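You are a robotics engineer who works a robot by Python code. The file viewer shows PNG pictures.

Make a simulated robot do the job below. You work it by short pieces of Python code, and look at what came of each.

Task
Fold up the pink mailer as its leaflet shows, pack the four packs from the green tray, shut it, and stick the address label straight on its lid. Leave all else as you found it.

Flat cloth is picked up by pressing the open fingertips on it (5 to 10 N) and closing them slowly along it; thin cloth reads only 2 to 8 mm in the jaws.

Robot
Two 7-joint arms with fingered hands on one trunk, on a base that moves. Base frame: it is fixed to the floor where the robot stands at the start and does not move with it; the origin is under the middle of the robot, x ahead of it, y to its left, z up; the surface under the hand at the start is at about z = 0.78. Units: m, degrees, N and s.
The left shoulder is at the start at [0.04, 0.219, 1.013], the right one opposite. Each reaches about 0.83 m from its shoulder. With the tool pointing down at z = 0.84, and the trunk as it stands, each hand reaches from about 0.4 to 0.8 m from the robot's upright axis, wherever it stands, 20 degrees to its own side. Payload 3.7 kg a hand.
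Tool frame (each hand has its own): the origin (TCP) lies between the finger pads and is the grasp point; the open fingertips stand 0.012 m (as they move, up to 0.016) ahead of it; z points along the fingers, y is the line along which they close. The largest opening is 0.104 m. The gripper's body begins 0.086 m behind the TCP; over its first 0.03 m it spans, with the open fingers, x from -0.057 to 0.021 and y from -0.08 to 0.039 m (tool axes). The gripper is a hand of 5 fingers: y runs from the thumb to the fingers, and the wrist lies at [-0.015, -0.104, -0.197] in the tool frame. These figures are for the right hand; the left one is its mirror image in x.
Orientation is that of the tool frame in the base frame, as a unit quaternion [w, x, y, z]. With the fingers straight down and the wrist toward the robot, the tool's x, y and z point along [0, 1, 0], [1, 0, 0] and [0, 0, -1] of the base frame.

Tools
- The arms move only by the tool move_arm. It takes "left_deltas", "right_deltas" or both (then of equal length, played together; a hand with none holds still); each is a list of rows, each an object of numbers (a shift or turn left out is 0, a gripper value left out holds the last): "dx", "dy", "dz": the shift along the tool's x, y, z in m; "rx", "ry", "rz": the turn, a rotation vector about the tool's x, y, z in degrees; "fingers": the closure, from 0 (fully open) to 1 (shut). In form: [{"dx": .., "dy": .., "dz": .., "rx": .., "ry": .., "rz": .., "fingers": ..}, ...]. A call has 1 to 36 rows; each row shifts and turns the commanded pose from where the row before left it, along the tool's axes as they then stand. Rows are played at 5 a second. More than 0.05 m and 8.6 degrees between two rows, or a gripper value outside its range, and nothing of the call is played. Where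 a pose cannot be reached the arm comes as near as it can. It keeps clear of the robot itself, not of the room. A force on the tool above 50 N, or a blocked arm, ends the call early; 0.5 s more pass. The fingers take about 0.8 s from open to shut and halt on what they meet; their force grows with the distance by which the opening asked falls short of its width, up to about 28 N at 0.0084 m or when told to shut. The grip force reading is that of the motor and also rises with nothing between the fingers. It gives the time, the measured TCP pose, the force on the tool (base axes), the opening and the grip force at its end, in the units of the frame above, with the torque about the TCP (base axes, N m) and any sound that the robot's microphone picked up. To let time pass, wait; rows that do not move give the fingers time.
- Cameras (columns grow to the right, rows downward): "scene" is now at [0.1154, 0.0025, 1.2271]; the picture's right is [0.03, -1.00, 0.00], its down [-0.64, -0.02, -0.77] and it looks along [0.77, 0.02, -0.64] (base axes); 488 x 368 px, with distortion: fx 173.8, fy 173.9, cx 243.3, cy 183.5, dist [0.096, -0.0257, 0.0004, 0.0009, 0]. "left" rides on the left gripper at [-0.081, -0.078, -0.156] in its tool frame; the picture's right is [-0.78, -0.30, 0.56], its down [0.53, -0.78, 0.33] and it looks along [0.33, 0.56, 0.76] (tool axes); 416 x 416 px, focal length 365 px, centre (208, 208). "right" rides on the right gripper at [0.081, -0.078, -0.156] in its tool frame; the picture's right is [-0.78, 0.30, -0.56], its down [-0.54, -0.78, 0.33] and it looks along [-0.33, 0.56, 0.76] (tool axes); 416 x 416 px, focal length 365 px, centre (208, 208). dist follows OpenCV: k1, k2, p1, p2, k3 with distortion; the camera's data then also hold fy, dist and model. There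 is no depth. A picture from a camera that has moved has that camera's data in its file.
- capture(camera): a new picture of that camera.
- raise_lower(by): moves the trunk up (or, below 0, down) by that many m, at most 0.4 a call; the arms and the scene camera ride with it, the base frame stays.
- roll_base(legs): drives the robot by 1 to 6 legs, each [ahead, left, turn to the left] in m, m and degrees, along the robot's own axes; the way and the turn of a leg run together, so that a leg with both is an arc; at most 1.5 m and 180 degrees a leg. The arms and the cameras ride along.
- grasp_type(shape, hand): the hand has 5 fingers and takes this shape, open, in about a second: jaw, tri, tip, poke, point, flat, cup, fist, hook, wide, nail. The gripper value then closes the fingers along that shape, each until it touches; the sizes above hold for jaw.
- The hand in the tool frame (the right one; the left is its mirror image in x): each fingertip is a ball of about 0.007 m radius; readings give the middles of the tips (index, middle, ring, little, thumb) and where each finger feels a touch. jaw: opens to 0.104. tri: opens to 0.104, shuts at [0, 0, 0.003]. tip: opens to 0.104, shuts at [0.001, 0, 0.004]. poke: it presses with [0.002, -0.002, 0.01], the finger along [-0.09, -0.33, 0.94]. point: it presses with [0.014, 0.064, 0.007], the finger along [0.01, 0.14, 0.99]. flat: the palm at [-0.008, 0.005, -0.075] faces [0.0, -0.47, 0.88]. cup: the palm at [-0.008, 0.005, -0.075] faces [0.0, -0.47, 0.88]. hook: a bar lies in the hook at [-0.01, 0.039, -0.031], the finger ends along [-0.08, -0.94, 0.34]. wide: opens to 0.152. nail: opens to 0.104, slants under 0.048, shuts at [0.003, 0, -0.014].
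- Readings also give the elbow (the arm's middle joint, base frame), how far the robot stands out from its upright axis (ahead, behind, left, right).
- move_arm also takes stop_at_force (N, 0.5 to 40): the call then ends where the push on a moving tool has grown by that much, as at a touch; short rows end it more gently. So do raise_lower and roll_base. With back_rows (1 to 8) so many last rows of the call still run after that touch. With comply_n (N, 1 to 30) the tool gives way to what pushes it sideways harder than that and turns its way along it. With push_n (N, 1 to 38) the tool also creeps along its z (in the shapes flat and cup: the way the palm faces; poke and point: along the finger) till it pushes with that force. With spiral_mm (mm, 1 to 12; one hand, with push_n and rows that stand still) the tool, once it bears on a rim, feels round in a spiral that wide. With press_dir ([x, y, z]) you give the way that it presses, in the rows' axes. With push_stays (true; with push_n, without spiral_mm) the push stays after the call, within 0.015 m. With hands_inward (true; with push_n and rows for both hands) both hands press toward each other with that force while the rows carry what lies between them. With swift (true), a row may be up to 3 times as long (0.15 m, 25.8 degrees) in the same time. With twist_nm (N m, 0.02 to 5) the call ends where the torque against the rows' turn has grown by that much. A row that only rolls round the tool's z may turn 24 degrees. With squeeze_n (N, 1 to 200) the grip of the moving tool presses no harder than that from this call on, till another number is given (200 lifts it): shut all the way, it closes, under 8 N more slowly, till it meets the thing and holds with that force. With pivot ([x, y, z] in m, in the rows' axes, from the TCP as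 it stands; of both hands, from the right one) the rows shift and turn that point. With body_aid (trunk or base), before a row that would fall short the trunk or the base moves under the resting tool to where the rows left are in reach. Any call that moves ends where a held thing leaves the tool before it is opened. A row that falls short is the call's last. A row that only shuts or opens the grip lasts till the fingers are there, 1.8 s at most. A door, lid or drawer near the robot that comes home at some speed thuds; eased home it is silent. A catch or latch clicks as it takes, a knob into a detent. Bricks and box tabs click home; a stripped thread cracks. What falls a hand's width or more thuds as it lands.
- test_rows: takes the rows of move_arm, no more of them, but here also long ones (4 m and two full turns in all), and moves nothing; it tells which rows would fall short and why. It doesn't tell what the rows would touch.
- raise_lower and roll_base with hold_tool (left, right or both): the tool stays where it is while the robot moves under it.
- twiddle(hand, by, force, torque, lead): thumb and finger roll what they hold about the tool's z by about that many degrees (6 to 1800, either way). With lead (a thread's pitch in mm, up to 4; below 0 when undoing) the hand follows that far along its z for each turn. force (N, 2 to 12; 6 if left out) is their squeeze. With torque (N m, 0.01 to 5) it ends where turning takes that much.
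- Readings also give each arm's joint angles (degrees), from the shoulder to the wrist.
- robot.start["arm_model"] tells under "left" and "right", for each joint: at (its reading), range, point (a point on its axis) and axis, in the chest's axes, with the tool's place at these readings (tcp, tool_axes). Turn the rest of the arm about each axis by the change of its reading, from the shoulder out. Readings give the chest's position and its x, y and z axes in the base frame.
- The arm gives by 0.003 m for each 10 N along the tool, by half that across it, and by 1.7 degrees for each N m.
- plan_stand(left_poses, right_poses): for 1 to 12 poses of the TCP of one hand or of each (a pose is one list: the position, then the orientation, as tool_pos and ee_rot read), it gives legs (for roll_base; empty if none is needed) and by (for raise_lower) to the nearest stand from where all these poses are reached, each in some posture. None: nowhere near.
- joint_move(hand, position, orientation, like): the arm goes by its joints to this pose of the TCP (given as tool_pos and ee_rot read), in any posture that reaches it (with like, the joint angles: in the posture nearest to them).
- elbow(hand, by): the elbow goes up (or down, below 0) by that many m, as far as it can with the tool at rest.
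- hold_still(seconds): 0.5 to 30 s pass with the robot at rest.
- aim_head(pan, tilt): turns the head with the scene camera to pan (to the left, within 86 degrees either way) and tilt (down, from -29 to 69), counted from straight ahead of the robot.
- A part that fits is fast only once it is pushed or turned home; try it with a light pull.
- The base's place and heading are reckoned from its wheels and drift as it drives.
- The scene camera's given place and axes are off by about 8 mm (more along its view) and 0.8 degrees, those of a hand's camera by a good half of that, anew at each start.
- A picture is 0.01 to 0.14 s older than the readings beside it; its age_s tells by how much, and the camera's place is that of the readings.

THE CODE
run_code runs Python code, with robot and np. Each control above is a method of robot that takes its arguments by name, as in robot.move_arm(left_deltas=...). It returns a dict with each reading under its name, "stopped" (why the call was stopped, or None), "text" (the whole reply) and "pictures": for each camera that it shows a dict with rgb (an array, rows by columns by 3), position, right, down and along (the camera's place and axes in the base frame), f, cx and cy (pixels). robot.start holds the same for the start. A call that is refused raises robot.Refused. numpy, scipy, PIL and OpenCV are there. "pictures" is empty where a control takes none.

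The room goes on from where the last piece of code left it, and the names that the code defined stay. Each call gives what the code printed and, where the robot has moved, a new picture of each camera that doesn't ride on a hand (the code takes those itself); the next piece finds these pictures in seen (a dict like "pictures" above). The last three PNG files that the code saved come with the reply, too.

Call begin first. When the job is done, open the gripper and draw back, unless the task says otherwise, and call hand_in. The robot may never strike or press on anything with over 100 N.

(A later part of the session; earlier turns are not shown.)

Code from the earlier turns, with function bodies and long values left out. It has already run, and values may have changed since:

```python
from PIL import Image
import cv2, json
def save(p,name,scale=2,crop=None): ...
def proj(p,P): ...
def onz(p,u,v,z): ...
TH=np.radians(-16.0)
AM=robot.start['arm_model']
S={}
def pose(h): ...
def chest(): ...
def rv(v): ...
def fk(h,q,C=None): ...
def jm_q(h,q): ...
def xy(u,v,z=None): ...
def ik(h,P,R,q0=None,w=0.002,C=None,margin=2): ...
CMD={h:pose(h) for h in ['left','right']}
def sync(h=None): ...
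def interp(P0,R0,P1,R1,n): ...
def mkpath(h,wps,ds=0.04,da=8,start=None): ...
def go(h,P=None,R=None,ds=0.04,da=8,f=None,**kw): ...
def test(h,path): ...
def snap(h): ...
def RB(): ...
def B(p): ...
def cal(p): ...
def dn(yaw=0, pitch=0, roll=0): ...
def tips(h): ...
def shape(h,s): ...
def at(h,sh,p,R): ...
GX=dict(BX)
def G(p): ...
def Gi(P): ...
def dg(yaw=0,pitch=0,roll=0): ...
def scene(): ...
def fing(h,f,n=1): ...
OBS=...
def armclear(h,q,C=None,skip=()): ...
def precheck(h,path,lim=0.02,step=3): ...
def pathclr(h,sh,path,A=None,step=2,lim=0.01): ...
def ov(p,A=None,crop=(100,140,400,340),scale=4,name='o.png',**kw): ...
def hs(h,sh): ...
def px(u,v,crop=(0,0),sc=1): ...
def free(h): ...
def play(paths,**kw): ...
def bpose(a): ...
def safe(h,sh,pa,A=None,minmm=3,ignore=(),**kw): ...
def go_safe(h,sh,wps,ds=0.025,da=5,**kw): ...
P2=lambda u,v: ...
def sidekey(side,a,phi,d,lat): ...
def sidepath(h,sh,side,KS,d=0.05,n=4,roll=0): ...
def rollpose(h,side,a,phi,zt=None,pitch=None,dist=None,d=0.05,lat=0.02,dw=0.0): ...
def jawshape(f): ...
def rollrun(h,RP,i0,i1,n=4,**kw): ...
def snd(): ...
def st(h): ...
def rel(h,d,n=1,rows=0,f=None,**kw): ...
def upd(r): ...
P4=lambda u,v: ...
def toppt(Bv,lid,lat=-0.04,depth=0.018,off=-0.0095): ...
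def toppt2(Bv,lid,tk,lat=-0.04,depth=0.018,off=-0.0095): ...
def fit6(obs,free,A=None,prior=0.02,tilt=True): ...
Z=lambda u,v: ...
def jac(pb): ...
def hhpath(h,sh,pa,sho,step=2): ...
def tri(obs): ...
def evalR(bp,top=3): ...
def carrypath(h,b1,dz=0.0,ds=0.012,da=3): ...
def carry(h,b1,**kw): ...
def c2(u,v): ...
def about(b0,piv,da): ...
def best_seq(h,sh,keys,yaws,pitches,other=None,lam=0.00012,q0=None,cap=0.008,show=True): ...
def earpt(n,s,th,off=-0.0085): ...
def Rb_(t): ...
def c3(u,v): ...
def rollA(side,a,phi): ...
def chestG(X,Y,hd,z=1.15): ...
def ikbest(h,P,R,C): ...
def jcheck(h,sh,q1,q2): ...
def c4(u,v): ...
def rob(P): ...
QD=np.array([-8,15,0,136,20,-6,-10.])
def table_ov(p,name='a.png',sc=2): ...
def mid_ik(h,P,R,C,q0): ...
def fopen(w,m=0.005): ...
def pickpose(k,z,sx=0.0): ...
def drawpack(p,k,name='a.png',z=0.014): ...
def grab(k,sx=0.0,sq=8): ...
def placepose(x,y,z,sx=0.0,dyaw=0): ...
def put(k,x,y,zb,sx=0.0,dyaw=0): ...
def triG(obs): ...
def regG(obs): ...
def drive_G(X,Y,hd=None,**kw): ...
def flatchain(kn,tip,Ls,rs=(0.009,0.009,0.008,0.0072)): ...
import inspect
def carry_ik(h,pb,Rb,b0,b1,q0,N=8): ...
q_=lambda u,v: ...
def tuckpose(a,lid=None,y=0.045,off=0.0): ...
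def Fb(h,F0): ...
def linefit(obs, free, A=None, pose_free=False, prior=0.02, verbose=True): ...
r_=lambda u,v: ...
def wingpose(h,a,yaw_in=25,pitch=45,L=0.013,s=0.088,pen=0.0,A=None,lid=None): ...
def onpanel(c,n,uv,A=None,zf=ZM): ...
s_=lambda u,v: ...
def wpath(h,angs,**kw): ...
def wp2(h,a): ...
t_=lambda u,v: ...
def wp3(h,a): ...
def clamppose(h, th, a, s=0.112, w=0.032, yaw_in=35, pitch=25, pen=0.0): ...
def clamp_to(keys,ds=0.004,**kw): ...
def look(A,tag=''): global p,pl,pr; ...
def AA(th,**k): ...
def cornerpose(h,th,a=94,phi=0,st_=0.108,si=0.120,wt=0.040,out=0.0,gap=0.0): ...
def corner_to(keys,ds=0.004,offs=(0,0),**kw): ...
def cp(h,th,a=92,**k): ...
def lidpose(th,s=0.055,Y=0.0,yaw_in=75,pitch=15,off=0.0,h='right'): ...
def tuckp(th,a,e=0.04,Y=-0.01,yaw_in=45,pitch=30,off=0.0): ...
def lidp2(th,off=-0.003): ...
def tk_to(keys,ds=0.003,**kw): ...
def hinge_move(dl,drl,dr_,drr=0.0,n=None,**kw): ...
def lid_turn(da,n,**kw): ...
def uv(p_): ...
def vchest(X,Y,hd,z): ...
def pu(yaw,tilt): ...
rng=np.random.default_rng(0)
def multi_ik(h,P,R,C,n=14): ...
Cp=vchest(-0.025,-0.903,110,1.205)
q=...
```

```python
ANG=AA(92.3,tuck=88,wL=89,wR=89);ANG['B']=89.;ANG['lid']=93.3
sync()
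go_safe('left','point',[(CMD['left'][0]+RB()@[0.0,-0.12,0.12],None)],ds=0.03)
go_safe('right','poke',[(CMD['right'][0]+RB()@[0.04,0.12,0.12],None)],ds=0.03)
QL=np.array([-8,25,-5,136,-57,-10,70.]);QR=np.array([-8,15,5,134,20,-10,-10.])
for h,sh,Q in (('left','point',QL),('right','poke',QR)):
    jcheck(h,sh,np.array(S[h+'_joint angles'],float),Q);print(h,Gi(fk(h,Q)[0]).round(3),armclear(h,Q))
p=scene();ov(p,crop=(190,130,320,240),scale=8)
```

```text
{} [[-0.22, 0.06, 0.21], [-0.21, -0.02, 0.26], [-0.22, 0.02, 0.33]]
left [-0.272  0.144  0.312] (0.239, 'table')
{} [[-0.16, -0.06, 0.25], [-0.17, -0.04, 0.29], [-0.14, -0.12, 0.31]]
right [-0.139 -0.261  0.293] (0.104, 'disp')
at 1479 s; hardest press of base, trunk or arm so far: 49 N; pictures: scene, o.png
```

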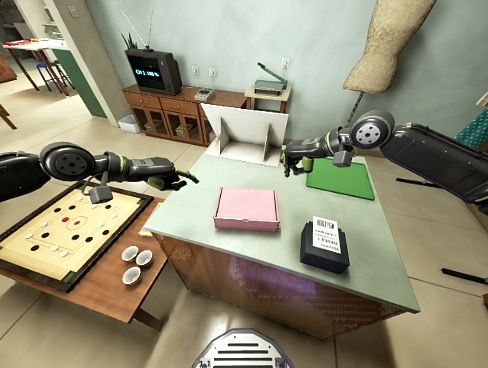

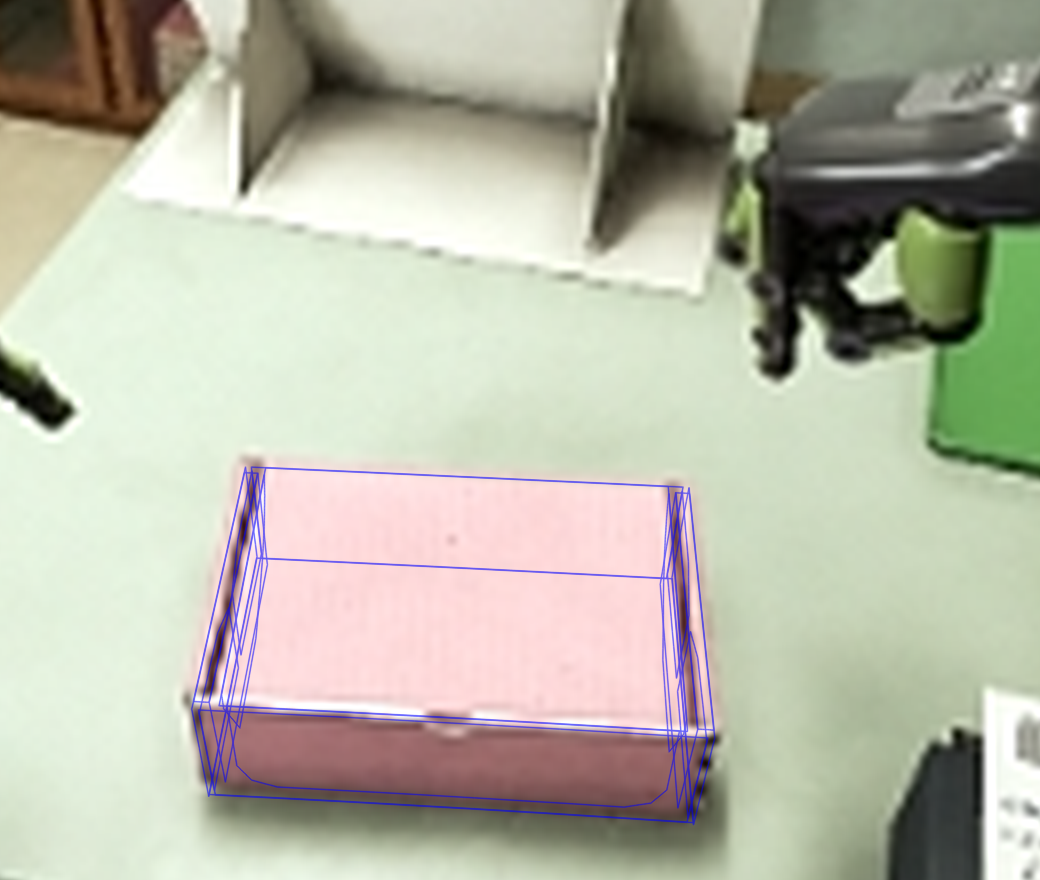

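```python
upd(robot.raise_lower(by=0.06));sync()
jm_q('left',QL);sync()
h='right'
Pc=G([-0.20,-0.10,0.27]);Rc=pu(86,10)
for q0 in ([30,20,-35,100,-90,57,-67],[30,20,-35,100,-120,70,0]):
    qc,e1,e2=ik(h,Pc,Rc,q0=q0,w=0.01);print(qc.round(),e1,armclear(h,qc));jcheck(h,'poke',np.array(S['right_joint angles'],float),qc)
qc,e1,e2=ik(h,Pc,Rc,q0=[30,20,-35,100,-90,57,-67],w=0.01)
q=qc
for t in np.linspace(0,1,7):
    P,R=interp(Pc,Rc,B([0.043,0.02,0.13]),pu(12.5,22),60)[max(0,int(t*60)-1)];q,e1,e2=ik(h,P,R,q0=q,w=0.02,margin=3);print(q.round().tolist(),round(e1,4),armclear(h,q))
print(chest()[0])
```

```text
Traceback (most recent call last):
  File "code291", line 2, in <module>
    jm_q('left',QL);sync()
    ~~~~^^^^^^^^^^^
  File "code8", line 4, in jm_q
    return upd(robot.joint_move(hand=h,position=[float(x) for x in P],orientation=R2q(R),like=[float(x) for x in q]))
               ~~~~~~~~~~~~~~~~^^^^^^^^^^^^^^^^^^^^^^^^^^^^^^^^^^^^^^^^^^^^^^^^^^^^^^^^^^^^^^^^^^^^^^^^^^^^^^^^^^^^^
Refused: it found no way there; nothing moved
at 1480 s; hardest press of base, trunk or arm so far: 49 N; pictures: scene
```

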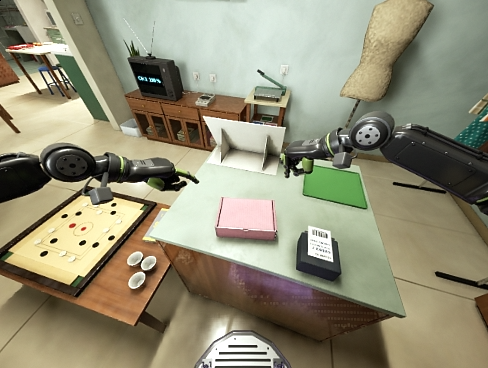

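```python
print(S['left_joint angles'],S['right_joint angles'],Gi(pose('left')[0]))
q1=np.array(S['left_joint angles'],float)
for Q in (np.array([30,45,-40,130,20,-30,30.]),np.array([0,22,-5,134,-20,-10,30.])):
    jcheck('left','point',np.array(S['left_joint angles'],float),Q);print(Gi(fk('left',Q)[0]).round(3))
    try: jm_q('left',Q);sync();print(S['left_joint angles'])
    except robot.Refused as e: print('refused',e)
print(S['stands out'])
```

```text
[105.0, 72.4, -109.1, 115.2, 107.6, -33.3, -20.5] [81.3, 52.0, -73.0, 103.2, 92.5, -54.5, -7.6] [-0.27068289  0.15585194  0.27      ]
{} [[-0.25, 0.1, 0.25], [-0.24, 0.04, 0.25], [-0.22, 0.0, 0.28]]
[-0.216  0.008  0.31 ]
[50.8, 55.6, -65.8, 130.4, -6.8, -27.7, 67.8]
{} [[-0.22, -0.02, 0.36], [-0.22, -0.0, 0.4], [-0.23, 0.05, 0.42]]
[-0.247  0.141  0.4  ]
[68.3, 68.0, -96.1, 134.5, -66.4, -68.2, 107.8]
[0.571, 0.298, 0.57, 0.53]
at 1485 s; hardest press of base, trunk or arm so far: 49 N; pictures: scene
```

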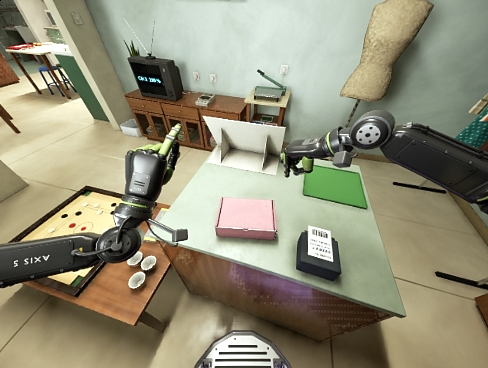

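```python
upd(robot.elbow(hand='left',by=-0.3));sync();print(S['left_joint angles'],S['stands out'])
h='right'
Pc=G([-0.20,-0.10,0.27]);Rc=pu(86,10)
for q0 in ([30,20,-35,100,-90,57,-67],[60,40,-70,100,-70,40,-50],[60,40,-70,100,110,-40,130]):
    qc,e1,e2=ik(h,Pc,Rc,q0=q0,w=0.01);print(qc.round(),e1,armclear(h,qc));jcheck(h,'poke',np.array(S['right_joint angles'],float),qc)
qc,e1,e2=ik(h,Pc,Rc,q0=[30,20,-35,100,-90,57,-67],w=0.01)
q=qc
for t in np.linspace(0,1,7):
    P,R=interp(Pc,Rc,B([0.043,0.02,0.13]),pu(12.5,22),60)[max(0,int(t*60)-1)];q,e1,e2=ik(h,P,R,q0=q,w=0.02,margin=3);print(q.round().tolist(),round(e1,4),armclear(h,q))
print(chest()[0])
```

```text
NOTE t=1487.7: left hand out of reach, approached as far as the arm can: row 1
[0.8, 27.9, -8.8, 134.2, -44.9, -13.6, 57.1] [0.571, 0.296, 0.434, 0.531]
[  39.   38.  -32.  118. -106.   81.  -16.] 4.607147864967835e-06 (0.167, 'disp')
{} [[-0.05, -0.09, 0.42], [-0.15, -0.06, 0.51], [-0.25, -0.04, 0.43]]
[ 69.  54. -72. 118. -93.  54. -11.] 5.01608813741405e-06 (0.177, 'disp')
{} [[-0.03, -0.13, 0.38], [-0.09, -0.08, 0.46], [-0.19, -0.05, 0.4]]
[ 69.  54. -72. 118.  87. -54. 169.] 5.019472059004241e-06 (0.177, 'disp')
{} [[-0.17, -0.13, 0.29], [-0.19, -0.11, 0.29], [-0.2, -0.1, 0.29]]
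[39.0, 38.0, -32.0, 118.0, -107.0, 81.0, -14.0] 0.0 (0.166, 'disp')
[36.0, 35.0, -35.0, 122.0, -120.0, 82.0, -1.0] 0.0 (0.15, 'disp')
[34.0, 30.0, -38.0, 124.0, -134.0, 85.0, 13.0] 0.0 (0.127, 'disp')
[32.0, 25.0, -42.0, 124.0, -148.0, 90.0, 26.0] 0.0 (0.103, 'disp')
[31.0, 18.0, -47.0, 120.0, -160.0, 95.0, 36.0] 0.0 (0.085, 'disp')
[40.0, 19.0, -61.0, 115.0, -161.0, 96.0, 57.0] 0.0 (0.091, 'disp')
[47.0, 14.0, -70.0, 105.0, -161.0, 99.0, 75.0] 0.0 (0.1, 'disp')
[0.0199 0.1762 1.2244]
at 1488 s; hardest press of base, trunk or arm so far: 49 N; pictures: scene
```

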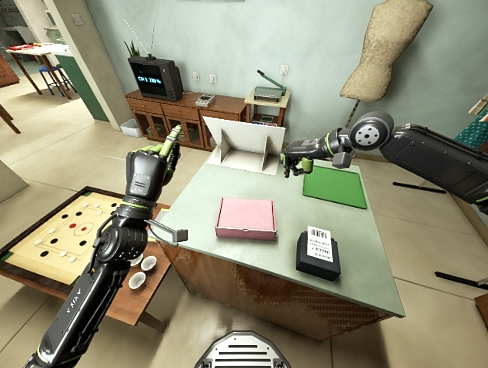

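```python
h='right';shape(h,'jaw');fing(h,0.7,2);sync()
qc,e1,e2=ik(h,Pc,Rc,q0=[60,40,-70,100,-70,40,-50],w=0.01)
try: jm_q(h,qc);sync();print(S['right_joint angles'])
except robot.Refused as e: print('refused',e)
pa=mkpath(h,[(B([0.043,0.02,0.15]),pu(12.5,22)),(B([0.043,0.02,0.11]),pu(12.5,22))],ds=0.03,da=6)
print(test(h,pa));print(S['stands out'])
```

```text
[69.2, 54.5, -71.7, 118.4, -92.8, 54.1, -10.4]
every row is in reach
right fingertips at the last pose, as now bent (base frame): [[0.499, 0.116, 0.868], [0.501, 0.133, 0.867], [0.499, 0.149, 0.868], [0.488, 0.166, 0.87], [0.516, 0.12, 0.91]]
[0.493, 0.298, 0.436, 0.537]
at 1496 s; hardest press of base, trunk or arm so far: 49 N; pictures: scene
```

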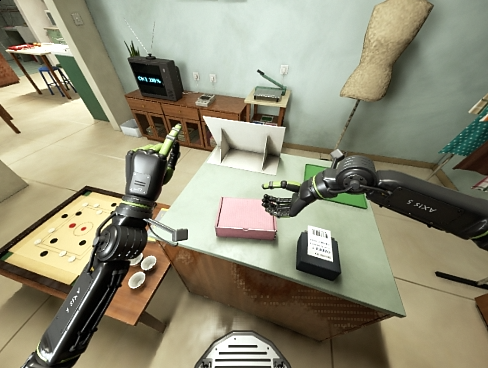

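```python
upd(robot.elbow(hand='right',by=-0.12));sync();print(S['right_joint angles'],S['stands out'],armclear('right',np.array(S['right_joint angles'])))
upd(robot.aim_head(pan=-70,tilt=50));p=scene()
def route_ov(p,pts,name='a.png',sc=2,rad=0.30):
    c=cal(p);im=cv2.resize(p['rgb'],None,fx=sc,fy=sc,interpolation=cv2.INTER_CUBIC).copy()
    for X,Y in pts:
        Pw=np.array([G([X+rad*np.cos(a),Y+rad*np.sin(a),0]) for a in np.linspace(0,6.28,60)]);Pw[:,2]=0.02
        ok=(Pw-np.array(c['position']))@np.array(c['along'])>0.25;U=(proj(c,Pw[ok])+.5)*sc-.5 if ok.any() else []
        for u in U:
            if np.isfinite(u).all() and abs(u).max()<3000: cv2.circle(im,(int(round(u[0])),int(round(u[1]))),1,(255,0,0),-1)
    Image.fromarray(im).save(name)
route_ov(p,[(-0.67,-0.55),(-0.66,-0.92),(-0.35,-0.92),(-0.025,-0.91)])
upd(robot.aim_head(pan=-35,tilt=50));p=scene();route_ov(p,[(-0.67,-0.55),(-0.66,-0.92),(-0.35,-0.92),(-0.025,-0.91)],'b.png')
```

```text
[38.7, 37.0, -30.6, 118.3, -106.4, 82.7, -15.7] [0.493, 0.297, 0.434, 0.478] (0.162, 'disp')
at 1501 s; hardest press of base, trunk or arm so far: 49 N; pictures: scene, a.png, b.png
```

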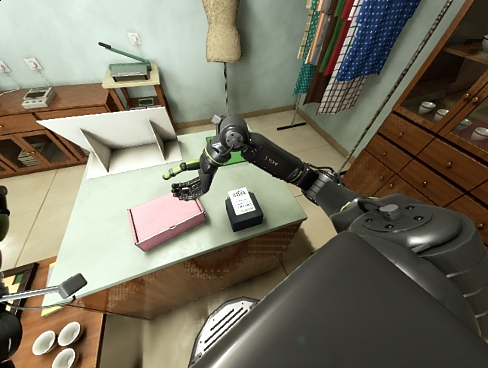

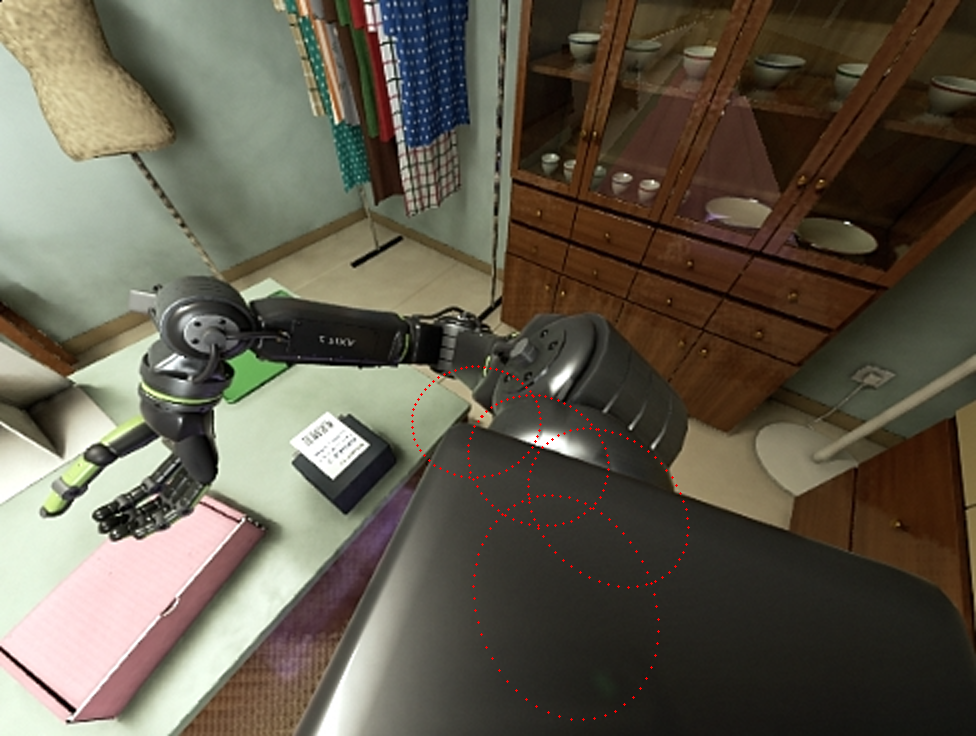

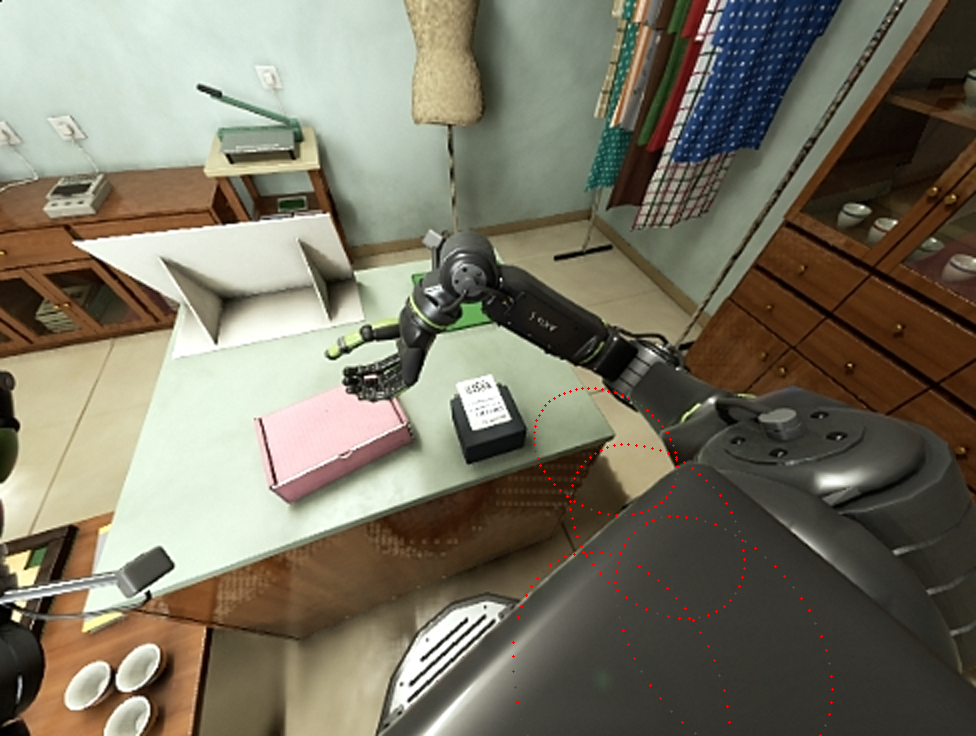

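```python
upd(robot.aim_head(pan=-70,tilt=50));p=scene();c=cal(p)
for nm,u in (('cab right',(735,432)),('cab left',(503,318)),('lamp',(757,445)),('rack foot',(480,318)),('rack2',(355,264)),('side',(792,525))):
    print(nm,Gi(onz(c,u[0]/2,u[1]/2,0.0)).round(2))
upd(robot.aim_head(pan=0,tilt=44))
b=S['robot x, y, heading'];print(Gi([b[0],b[1],0]),b[2]-GX['a'])
```

```text
cab right [-1.   -1.55 -0.78]
cab left [ 0.27 -1.56 -0.78]
lamp [-1.09 -1.53 -0.78]
rack foot [ 0.38 -1.48 -0.78]
rack2 [ 1.4  -1.4  -0.78]
side [-1.25 -1.25 -0.78]
[-0.66303322 -0.16945364 -0.78      ] 16.121232814237896
at 1504 s; hardest press of base, trunk or arm so far: 49 N; pictures: scene
```

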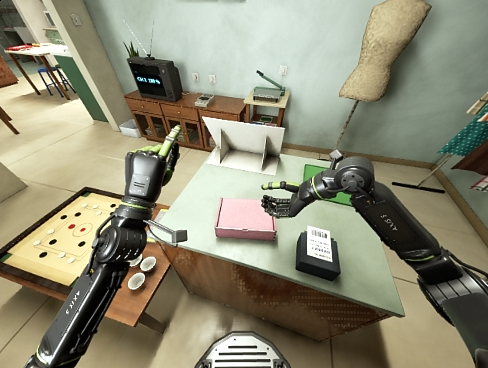

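```python
print(S['left_elbow'],S['right_elbow'])
drive_G(-0.69,-0.62,70,stop=None) if False else drive_G(-0.69,-0.62,70)
print(S['stopped'])
drive_G(-0.66,-0.93,None);print(S['stopped'])
upd(robot.aim_head(pan=-25,tilt=50));p=scene();table_ov(p)
```

```text
[0.1048, 0.5367, 0.9413] [0.2088, -0.2412, 1.0332]
t 1509.7 stopped None base [-0.1577, -0.2523, 50.8] chest z 1.2237 out [0.493, 0.297, 0.434, 0.478]
  >> hardest press of base, trunk or arm so far: 49 N | stops so far: 1
uv [-0.08204766 -0.28599434]
G [-0.682 -0.633] 70.3
None
t 1512.3 stopped None base [-0.2352, -0.542, 50.9] chest z 1.2238 out [0.493, 0.297, 0.434, 0.479]
  >> hardest press of base, trunk or arm so far: 49 N | stops so far: 1
uv [-0.0766933  -0.58583375]
G [-0.659 -0.932] 70.4
None
at 1514 s; hardest press of base, trunk or arm so far: 49 N; pictures: scene, a.png
```

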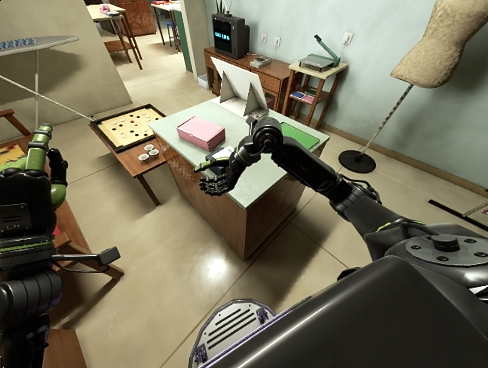

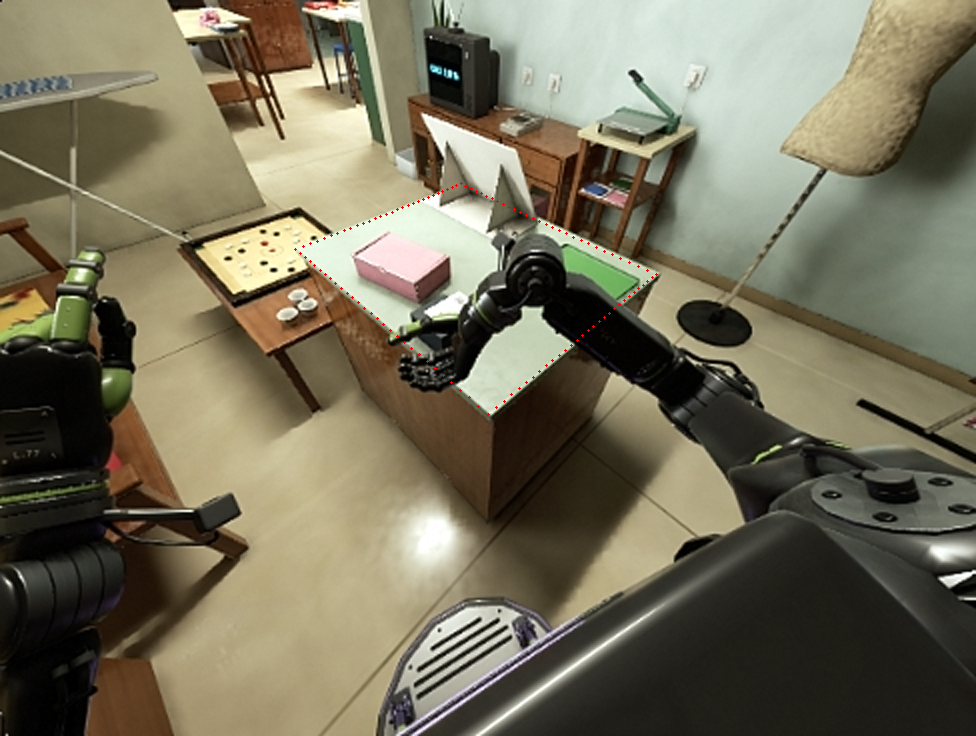

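```python
drive_G(-0.04,-0.915,110);print(S['stopped'])
upd(robot.aim_head(pan=0,tilt=44));p=scene();table_ov(p,sc=3)
```

```text
t 1519.6 stopped None base [0.3547, -0.7336, 91.1] chest z 1.2244 out [0.493, 0.297, 0.434, 0.478]
  >> hardest press of base, trunk or arm so far: 49 N | stops so far: 1
uv [ 0.54316709 -0.60741301]
G [-0.039 -0.916] 110.6
None
at 1521 s; hardest press of base, trunk or arm so far: 49 N; pictures: scene, a.png
```

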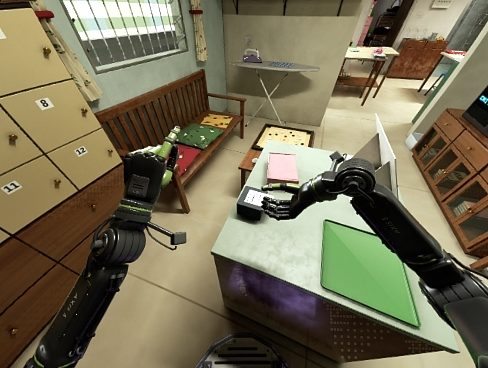

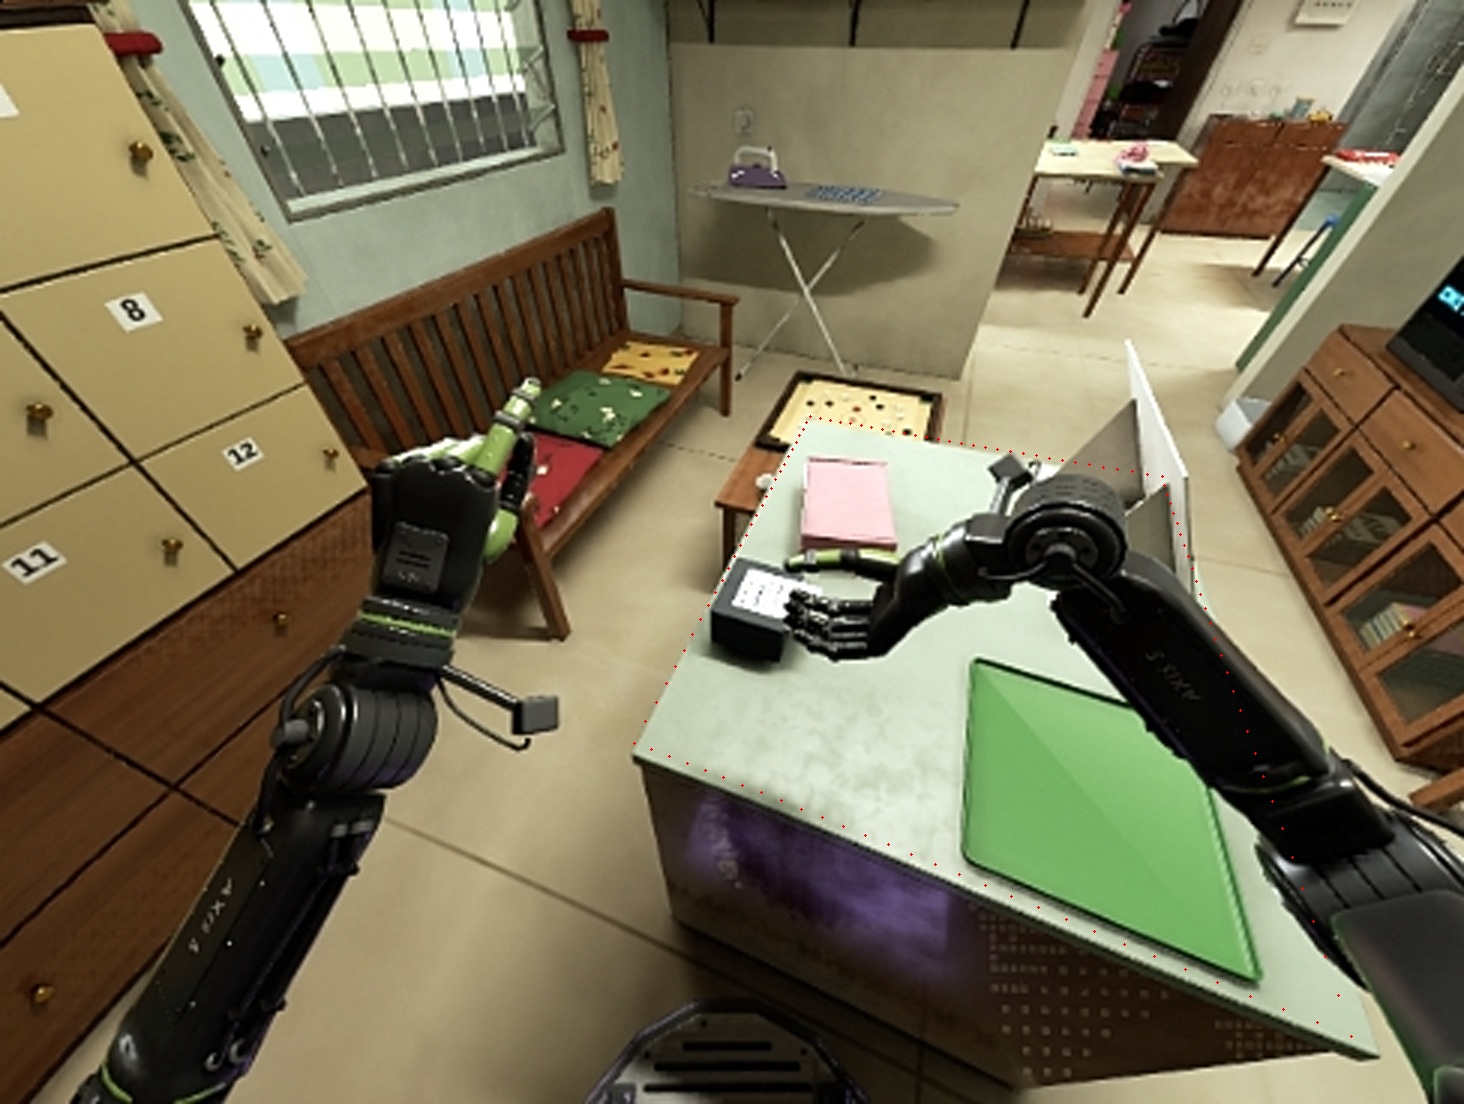

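```python
c=cal(p);a3=lambda u,v:px(u,v,(0,0),3)
regG([(c,(-0.31,-0.565,0),a3(634,752)),(c,(0.41,-0.565,0),a3(1378,1048)),(c,(-0.31,0.327,0),a3(812,421))])
b=S['robot x, y, heading'];print(Gi([b[0],b[1],0]),b[2]-GX['a'])
h='right';sync();jo=('jaw0','jaw1',0.7)
pa=mkpath(h,[(G([-0.06,-0.305,0.17]),pu(180,15)),(G([-0.06,-0.305,0.12]),pu(180,10))],ds=0.025,da=5)
w,qs=precheck(h,pa);print(w,qs[-1][1].round(),pathclr(h,jo,pa),test(h,pa)[:25])
safe(h,jo,pa);print(S['right_joint angles'],armclear(h,np.array(S['right_joint angles'])))
p1=snap(h);save(p1,'r.png',2.5)
p=scene();save(p,'o.png',8,(215,165,345,245))
```

```text
dG [ 0.0066 -0.0113  0.5662] res [ 2.2  1.  -1.4  0.6 -0.3 -0.7] {'o': array([0.70371118, 0.10535198, 0.        ]), 'a': np.float64(-18.955027501342897)}
[-0.0575723  -0.90682669 -0.78      ] 110.05502750134289
(0.091, 'tray', 10) [ 35.  37. -27.  74. -98.  74. -63.] {} every row is in reach
rig
[35.3, 38.3, -28.5, 74.4, -96.0, 72.9, -62.9] (0.092, 'tray')
at 1524 s; hardest press of base, trunk or arm so far: 49 N; pictures: scene, r.png, o.png
```

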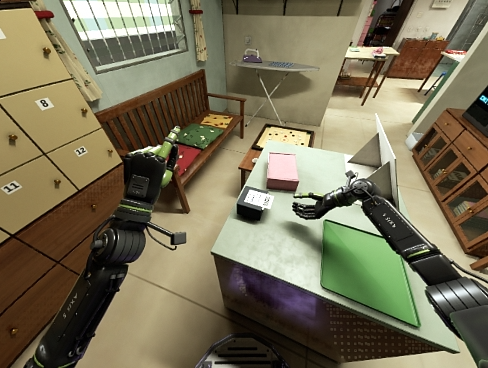

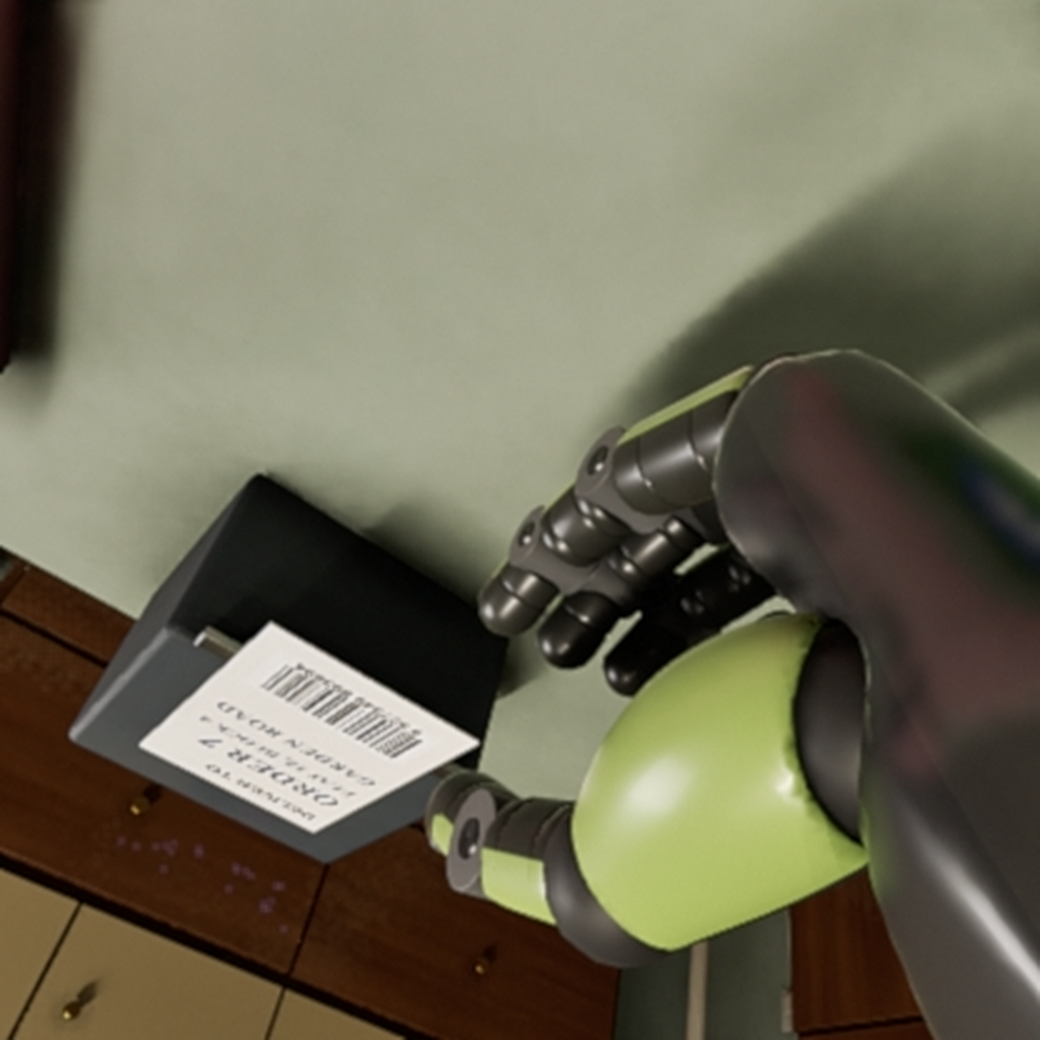

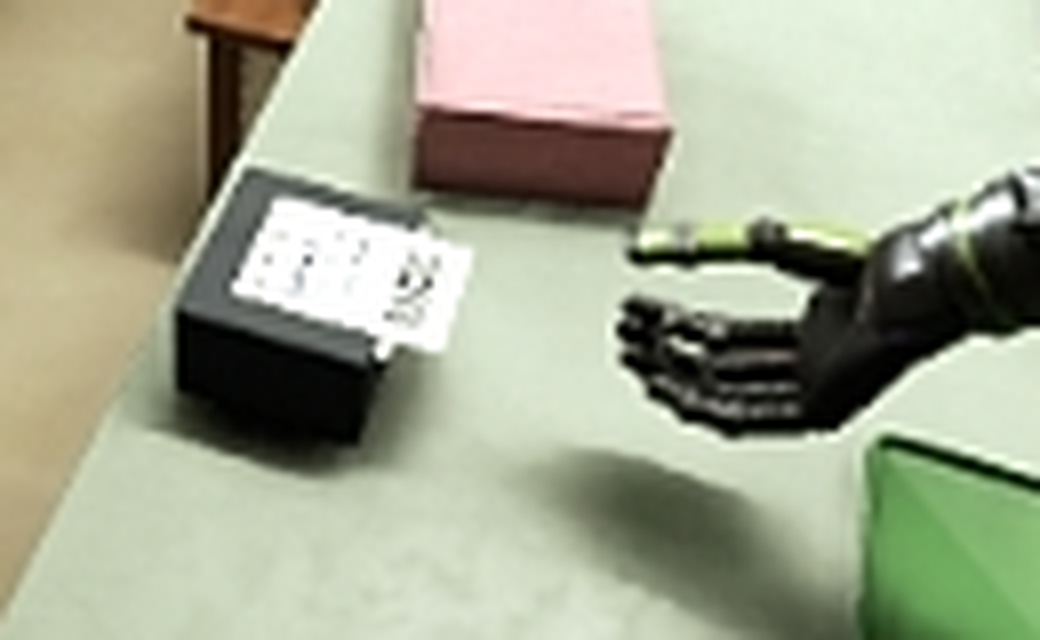

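```python
import scipy.ndimage as ndi
def label_corners(pic,guess,win=6):
    # refine the 4 corners by fitting lines to the bright/dark edges
    g=pic['rgb'].astype(float).mean(2);G_=np.array(guess,float);L=[]
    for i in range(4):
        a,b=G_[i],G_[(i+1)%4];d=(b-a)/np.linalg.norm(b-a);n=np.array([-d[1],d[0]]);n*=np.sign(n@((a+b)/2-G_.mean(0)));pts=[]
        for t in np.linspace(0.1,0.9,25):
            c0=a+(b-a)*t;ss=np.linspace(-2.5,2.5,26);v=ndi.map_coordinates(g,[(c0[1]+ss*n[1]),(c0[0]+ss*n[0])],order=1);gr=-np.gradient(v);w=np.maximum(gr-0.3*gr.max(),0)
            if w.sum()>0: pts.append(c0+n*(ss@w/w.sum()))
        pts=np.array(pts)
        for it in range(2):
            m=pts.mean(0);dd=np.linalg.svd(pts-m)[2][0];e=np.abs((pts-m)@[-dd[1],dd[0]]);pts=pts[e<=max(0.3,np.percentile(e,75))]
        L.append((m,dd))
    return np.array([L[i-1][0]+L[i-1][1]*np.linalg.solve(np.array([L[i-1][1],-L[i][1]]).T,L[i][0]-L[i-1][0])[0] for i in range(4)])
u25=lambda u,v:px(u,v,(0,0),2.5)
c1=cal(p1);U1=label_corners(p1,[u25(272,622),u25(481,743),u25(313,832),u25(139,746)]);print(U1.round(1))
print([Gi(onz(c1,*u,0.78+0.0773)).round(4).tolist() for u in U1])
go_safe(h,jo,[(G([-0.095,-0.305,0.16]),pu(170,35))],ds=0.02)
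p2=snap(h);save(p2,'r.png',2.5)
go_safe(h,jo,[(G([-0.10,-0.305,0.085]),pu(180,5))],ds=0.02,minmm=10)
p3=snap(h);save(p3,'r0.png',2.5);print(armclear(h,np.array(S['right_joint angles'])))
```

```text
[[107.9 248.3]
 [192.7 296.7]
 [124.8 332.7]
 [ 54.3 297.8]]
[[-0.148, -0.2709, 0.0773], [-0.1481, -0.3485, 0.0773], [-0.2661, -0.3475, 0.0773], [-0.2655, -0.2702, 0.0773]]
(0.06, 'table')
at 1528 s; hardest press of base, trunk or arm so far: 49 N; pictures: scene, r.png, r0.png
```

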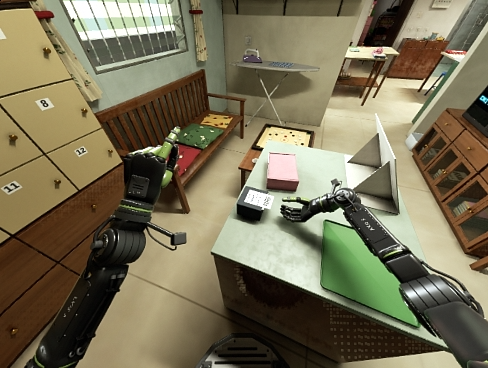

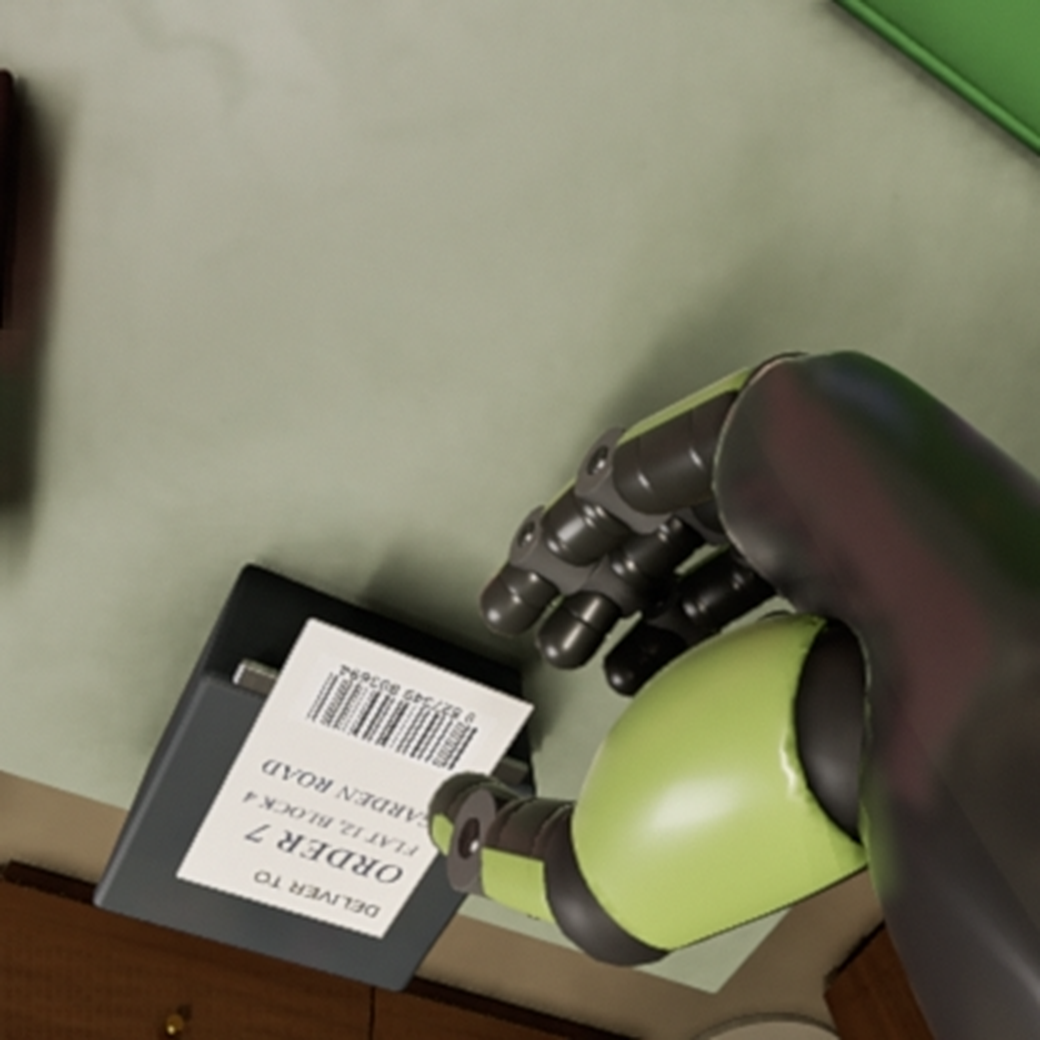

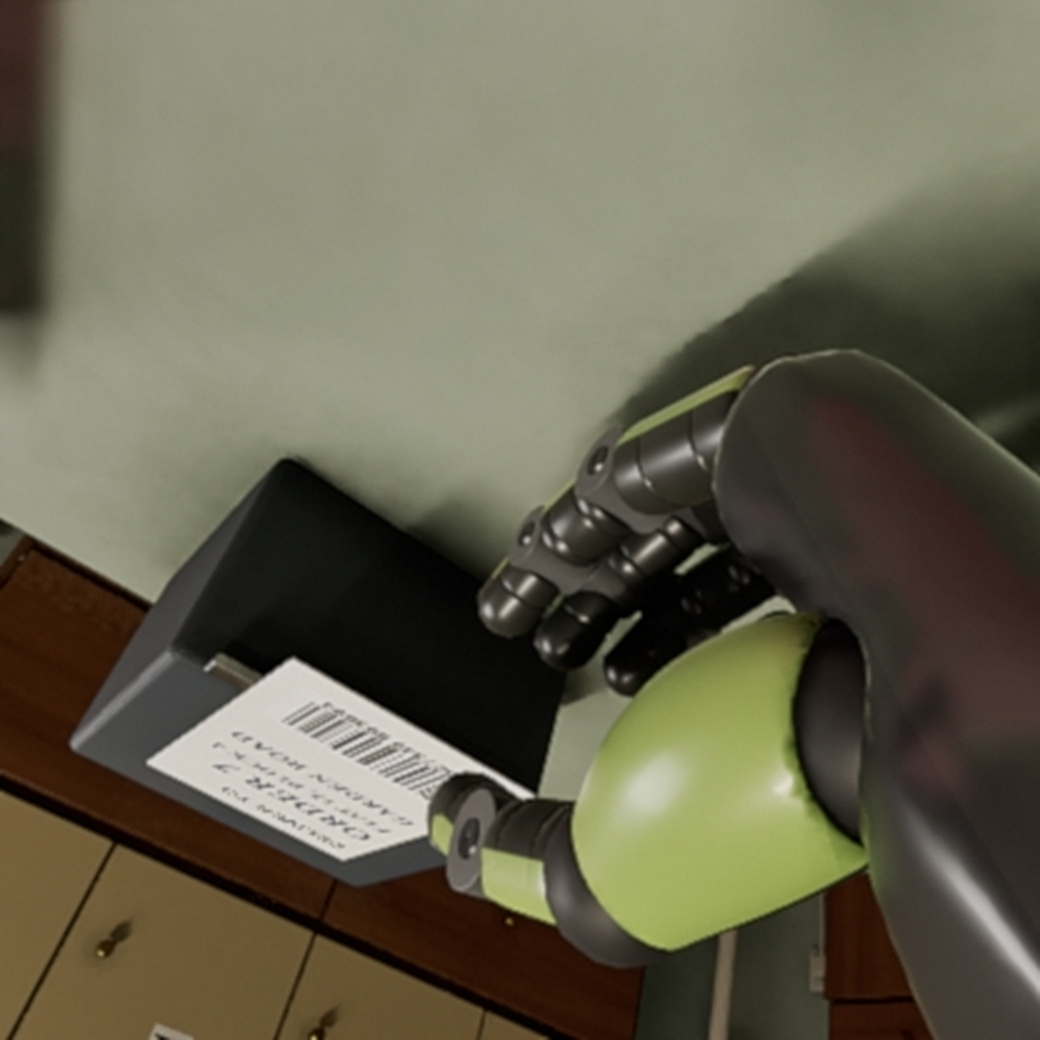

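```python
c2=cal(p2);c3=cal(p3)
U2=label_corners(p2,[u25(311,618),u25(532,706),u25(381,938),u25(177,875)])
U3=[u25(292,657),None,u25(342,861),u25(146,763)]
LC=[]
for i in range(4):
    o=[(c1,U1[i]),(c2,U2[i])]+([(c3,U3[i])] if U3[i] else []);x,e=triG(o);LC.append(x);print(x.round(4),e)
LC=np.array(LC);print(np.linalg.norm(LC-np.roll(LC,1,0),axis=1).round(4))
print('bar front +Y end',triG([(c1,u25(209,627)),(c2,u25(241,659)),(c3,u25(220,653))]))
print('bar rear +Y end',triG([(c1,u25(194,641)),(c2,u25(232,684)),(c3,u25(204,669))]))
print('body bottom',triG([(c1,u25(260,474)),(c2,u25(247,564)),(c3,u25(287,457))]))
print(S['right_fingertips'],S['right_finger_gap'])
```

```text
[-0.1492 -0.271   0.0751] [ 0.5 -1.6 -0.6  0.3  0.1  1.2]
[-0.1476 -0.348   0.0776] [-0.2 -0.1  0.2  0. ]
[-0.2654 -0.3474  0.0762] [ 0.6 -1.2 -0.5  0.3 -0.1  1. ]
[-0.2654 -0.2704  0.0757] [ 1.1 -1.4 -0.2  0.3 -0.7  0.9]
[0.1162 0.0771 0.1178 0.077 ]
bar front +Y end (array([-0.17459587, -0.25951611,  0.07145591]), array([ 0.1, -1.8,  0.7,  0.6, -0.6,  0.9]))
bar rear +Y end (array([-0.18318093, -0.25939684,  0.07340198]), array([ 0.8, -1.2, -0.4,  0.2, -0.3,  0.9]))
body bottom (array([-0.18454219, -0.25105678,  0.00052683]), array([ 0.2, -1.5,  0.2,  0.3, -0.3,  1. ]))
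[[0.0059, 0.0219, 0.0041], [-0.0109, 0.0235, 0.0038], [-0.0274, 0.0225, 0.0004], [-0.0422, 0.0257, -0.0131], [-0.0002, -0.0232, 0.0028]] 0.0314
at 1528 s; hardest press of base, trunk or arm so far: 49 N; pictures: none, as the robot has not moved
```

```python
OBS['disp']=([-0.305,-0.372,0],[-0.183,-0.248,0.075]);OBS['bar']=([-0.185,-0.362,0.068],[-0.1745,-0.257,0.076])
go(h,G([-0.085,-0.305,0.095]),pu(180,3),ds=0.02,quiet=True)
shape(h,'tri');print(S['right_fingertips'])
upd(robot.move_arm(right_deltas=[{'fingers':1.0}]*3,squeeze_n=12));print(S['right_fingertips'],S['right_finger_gap'],S['right_grip_force'],S.get('right_touch'))
fing(h,0.75,3);print(S['right_fingertips'],S['right_finger_gap']);sync(h)
```

```text
[[0.0094, 0.0569, 0.0026], [-0.0084, 0.0591, 0.0049], [-0.026, -0.0079, -0.052], [-0.0367, -0.0086, -0.0559], [0.0002, -0.0589, 0.0018]]
[[0.008, 0.0271, 0.0038], [-0.0096, 0.0024, 0.0038], [-0.0252, -0.0069, -0.0562], [-0.0358, -0.0077, -0.062], [0.0003, -0.0072, 0.0022]] 0.0064 0.0 None
[[0.0083, 0.0199, 0.0045], [-0.0092, 0.0198, 0.0037], [-0.0252, -0.0069, -0.0562], [-0.0358, -0.0077, -0.062], [0.0005, -0.0193, 0.0043]] 0.0221
at 1538 s; hardest press of base, trunk or arm so far: 49 N; pictures: scene
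```

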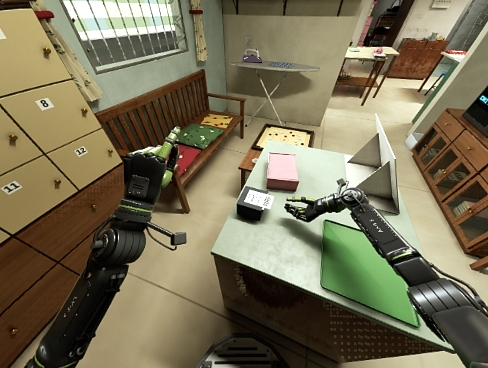

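```python
upd(robot.move_arm(right_deltas=[{'fingers':1.0}]*1,squeeze_n=12));print(S['right_fingertips'],S['right_finger_gap'],S['right_grip_force'],S.get('right_touch'))
upd(robot.move_arm(right_deltas=[{'fingers':1.0}]*4));print(S['right_fingertips'],S['right_finger_gap'],S['right_grip_force'],S.get('right_touch'))
fing(h,0.75,3)
upd(robot.move_arm(right_deltas=[{'fingers':1.0}]*4,squeeze_n=200));print(S['right_fingertips'],S['right_finger_gap'],S['right_grip_force'],S.get('right_touch'))
fing(h,0.75,3);print(S['right_fingertips'],S['right_finger_gap']);sync(h)
```

```text
[[0.0085, 0.0052, 0.0041], [-0.0082, 0.0027, 0.0048], [-0.0248, -0.0075, -0.0563], [-0.0358, -0.0079, -0.0631], [0.0009, -0.0039, 0.0029]] 0.0 12.0 None
[[0.0092, 0.0047, 0.0037], [-0.0095, 0.0026, 0.0036], [-0.0247, -0.0049, -0.0645], [-0.0369, -0.0058, -0.0697], [0.0015, -0.0022, 0.002]] 0.0 12.1 None
[[0.0098, 0.0026, 0.0035], [-0.0102, 0.002, 0.0025], [-0.0249, -0.0075, -0.0635], [-0.0367, -0.0068, -0.0677], [-0.0004, -0.0003, 0.0012]] 0.0 28.0 None
[[0.0088, 0.0201, 0.0049], [-0.0084, 0.0197, 0.0038], [-0.025, -0.0068, -0.0548], [-0.0359, -0.0076, -0.0618], [0.0002, -0.0204, 0.0026]] 0.0262
at 1546 s; hardest press of base, trunk or arm so far: 49 N; pictures: scene
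```

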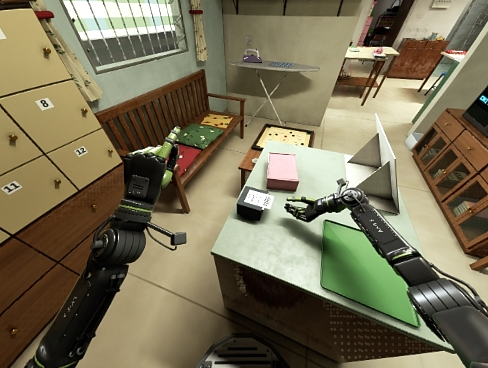

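```python
Rp=pu(180,2)
go(h,G([-0.125,-0.3095,0.0755]),Rp,ds=0.012,quiet=True)
upd(robot.hold_still(seconds=0.5));F0r=np.array(S['right_ft_force'])
play({h:mkpath(h,[(G([-0.156,-0.3095,0.0755]),Rp)],ds=0.004)},stop_at_force=2.5,quiet=True);print(S['stopped'],S.get('right_touch'),Gi(tips(h))[[0,1,4]].round(4),armclear(h,np.array(S['right_joint angles']),skip=('bar','disp')))
pr=snap(h);save(pr,'r.png',2.5)
p=scene();save(p,'o.png',10,(225,175,315,235))
```

```text
None None [[-0.1599 -0.301   0.054 ]
 [-0.1588 -0.3182  0.0545]
 [-0.1593 -0.3095  0.0946]] (0.046, 'table')
at 1551 s; hardest press of base, trunk or arm so far: 49 N; pictures: scene, r.png, o.png
```

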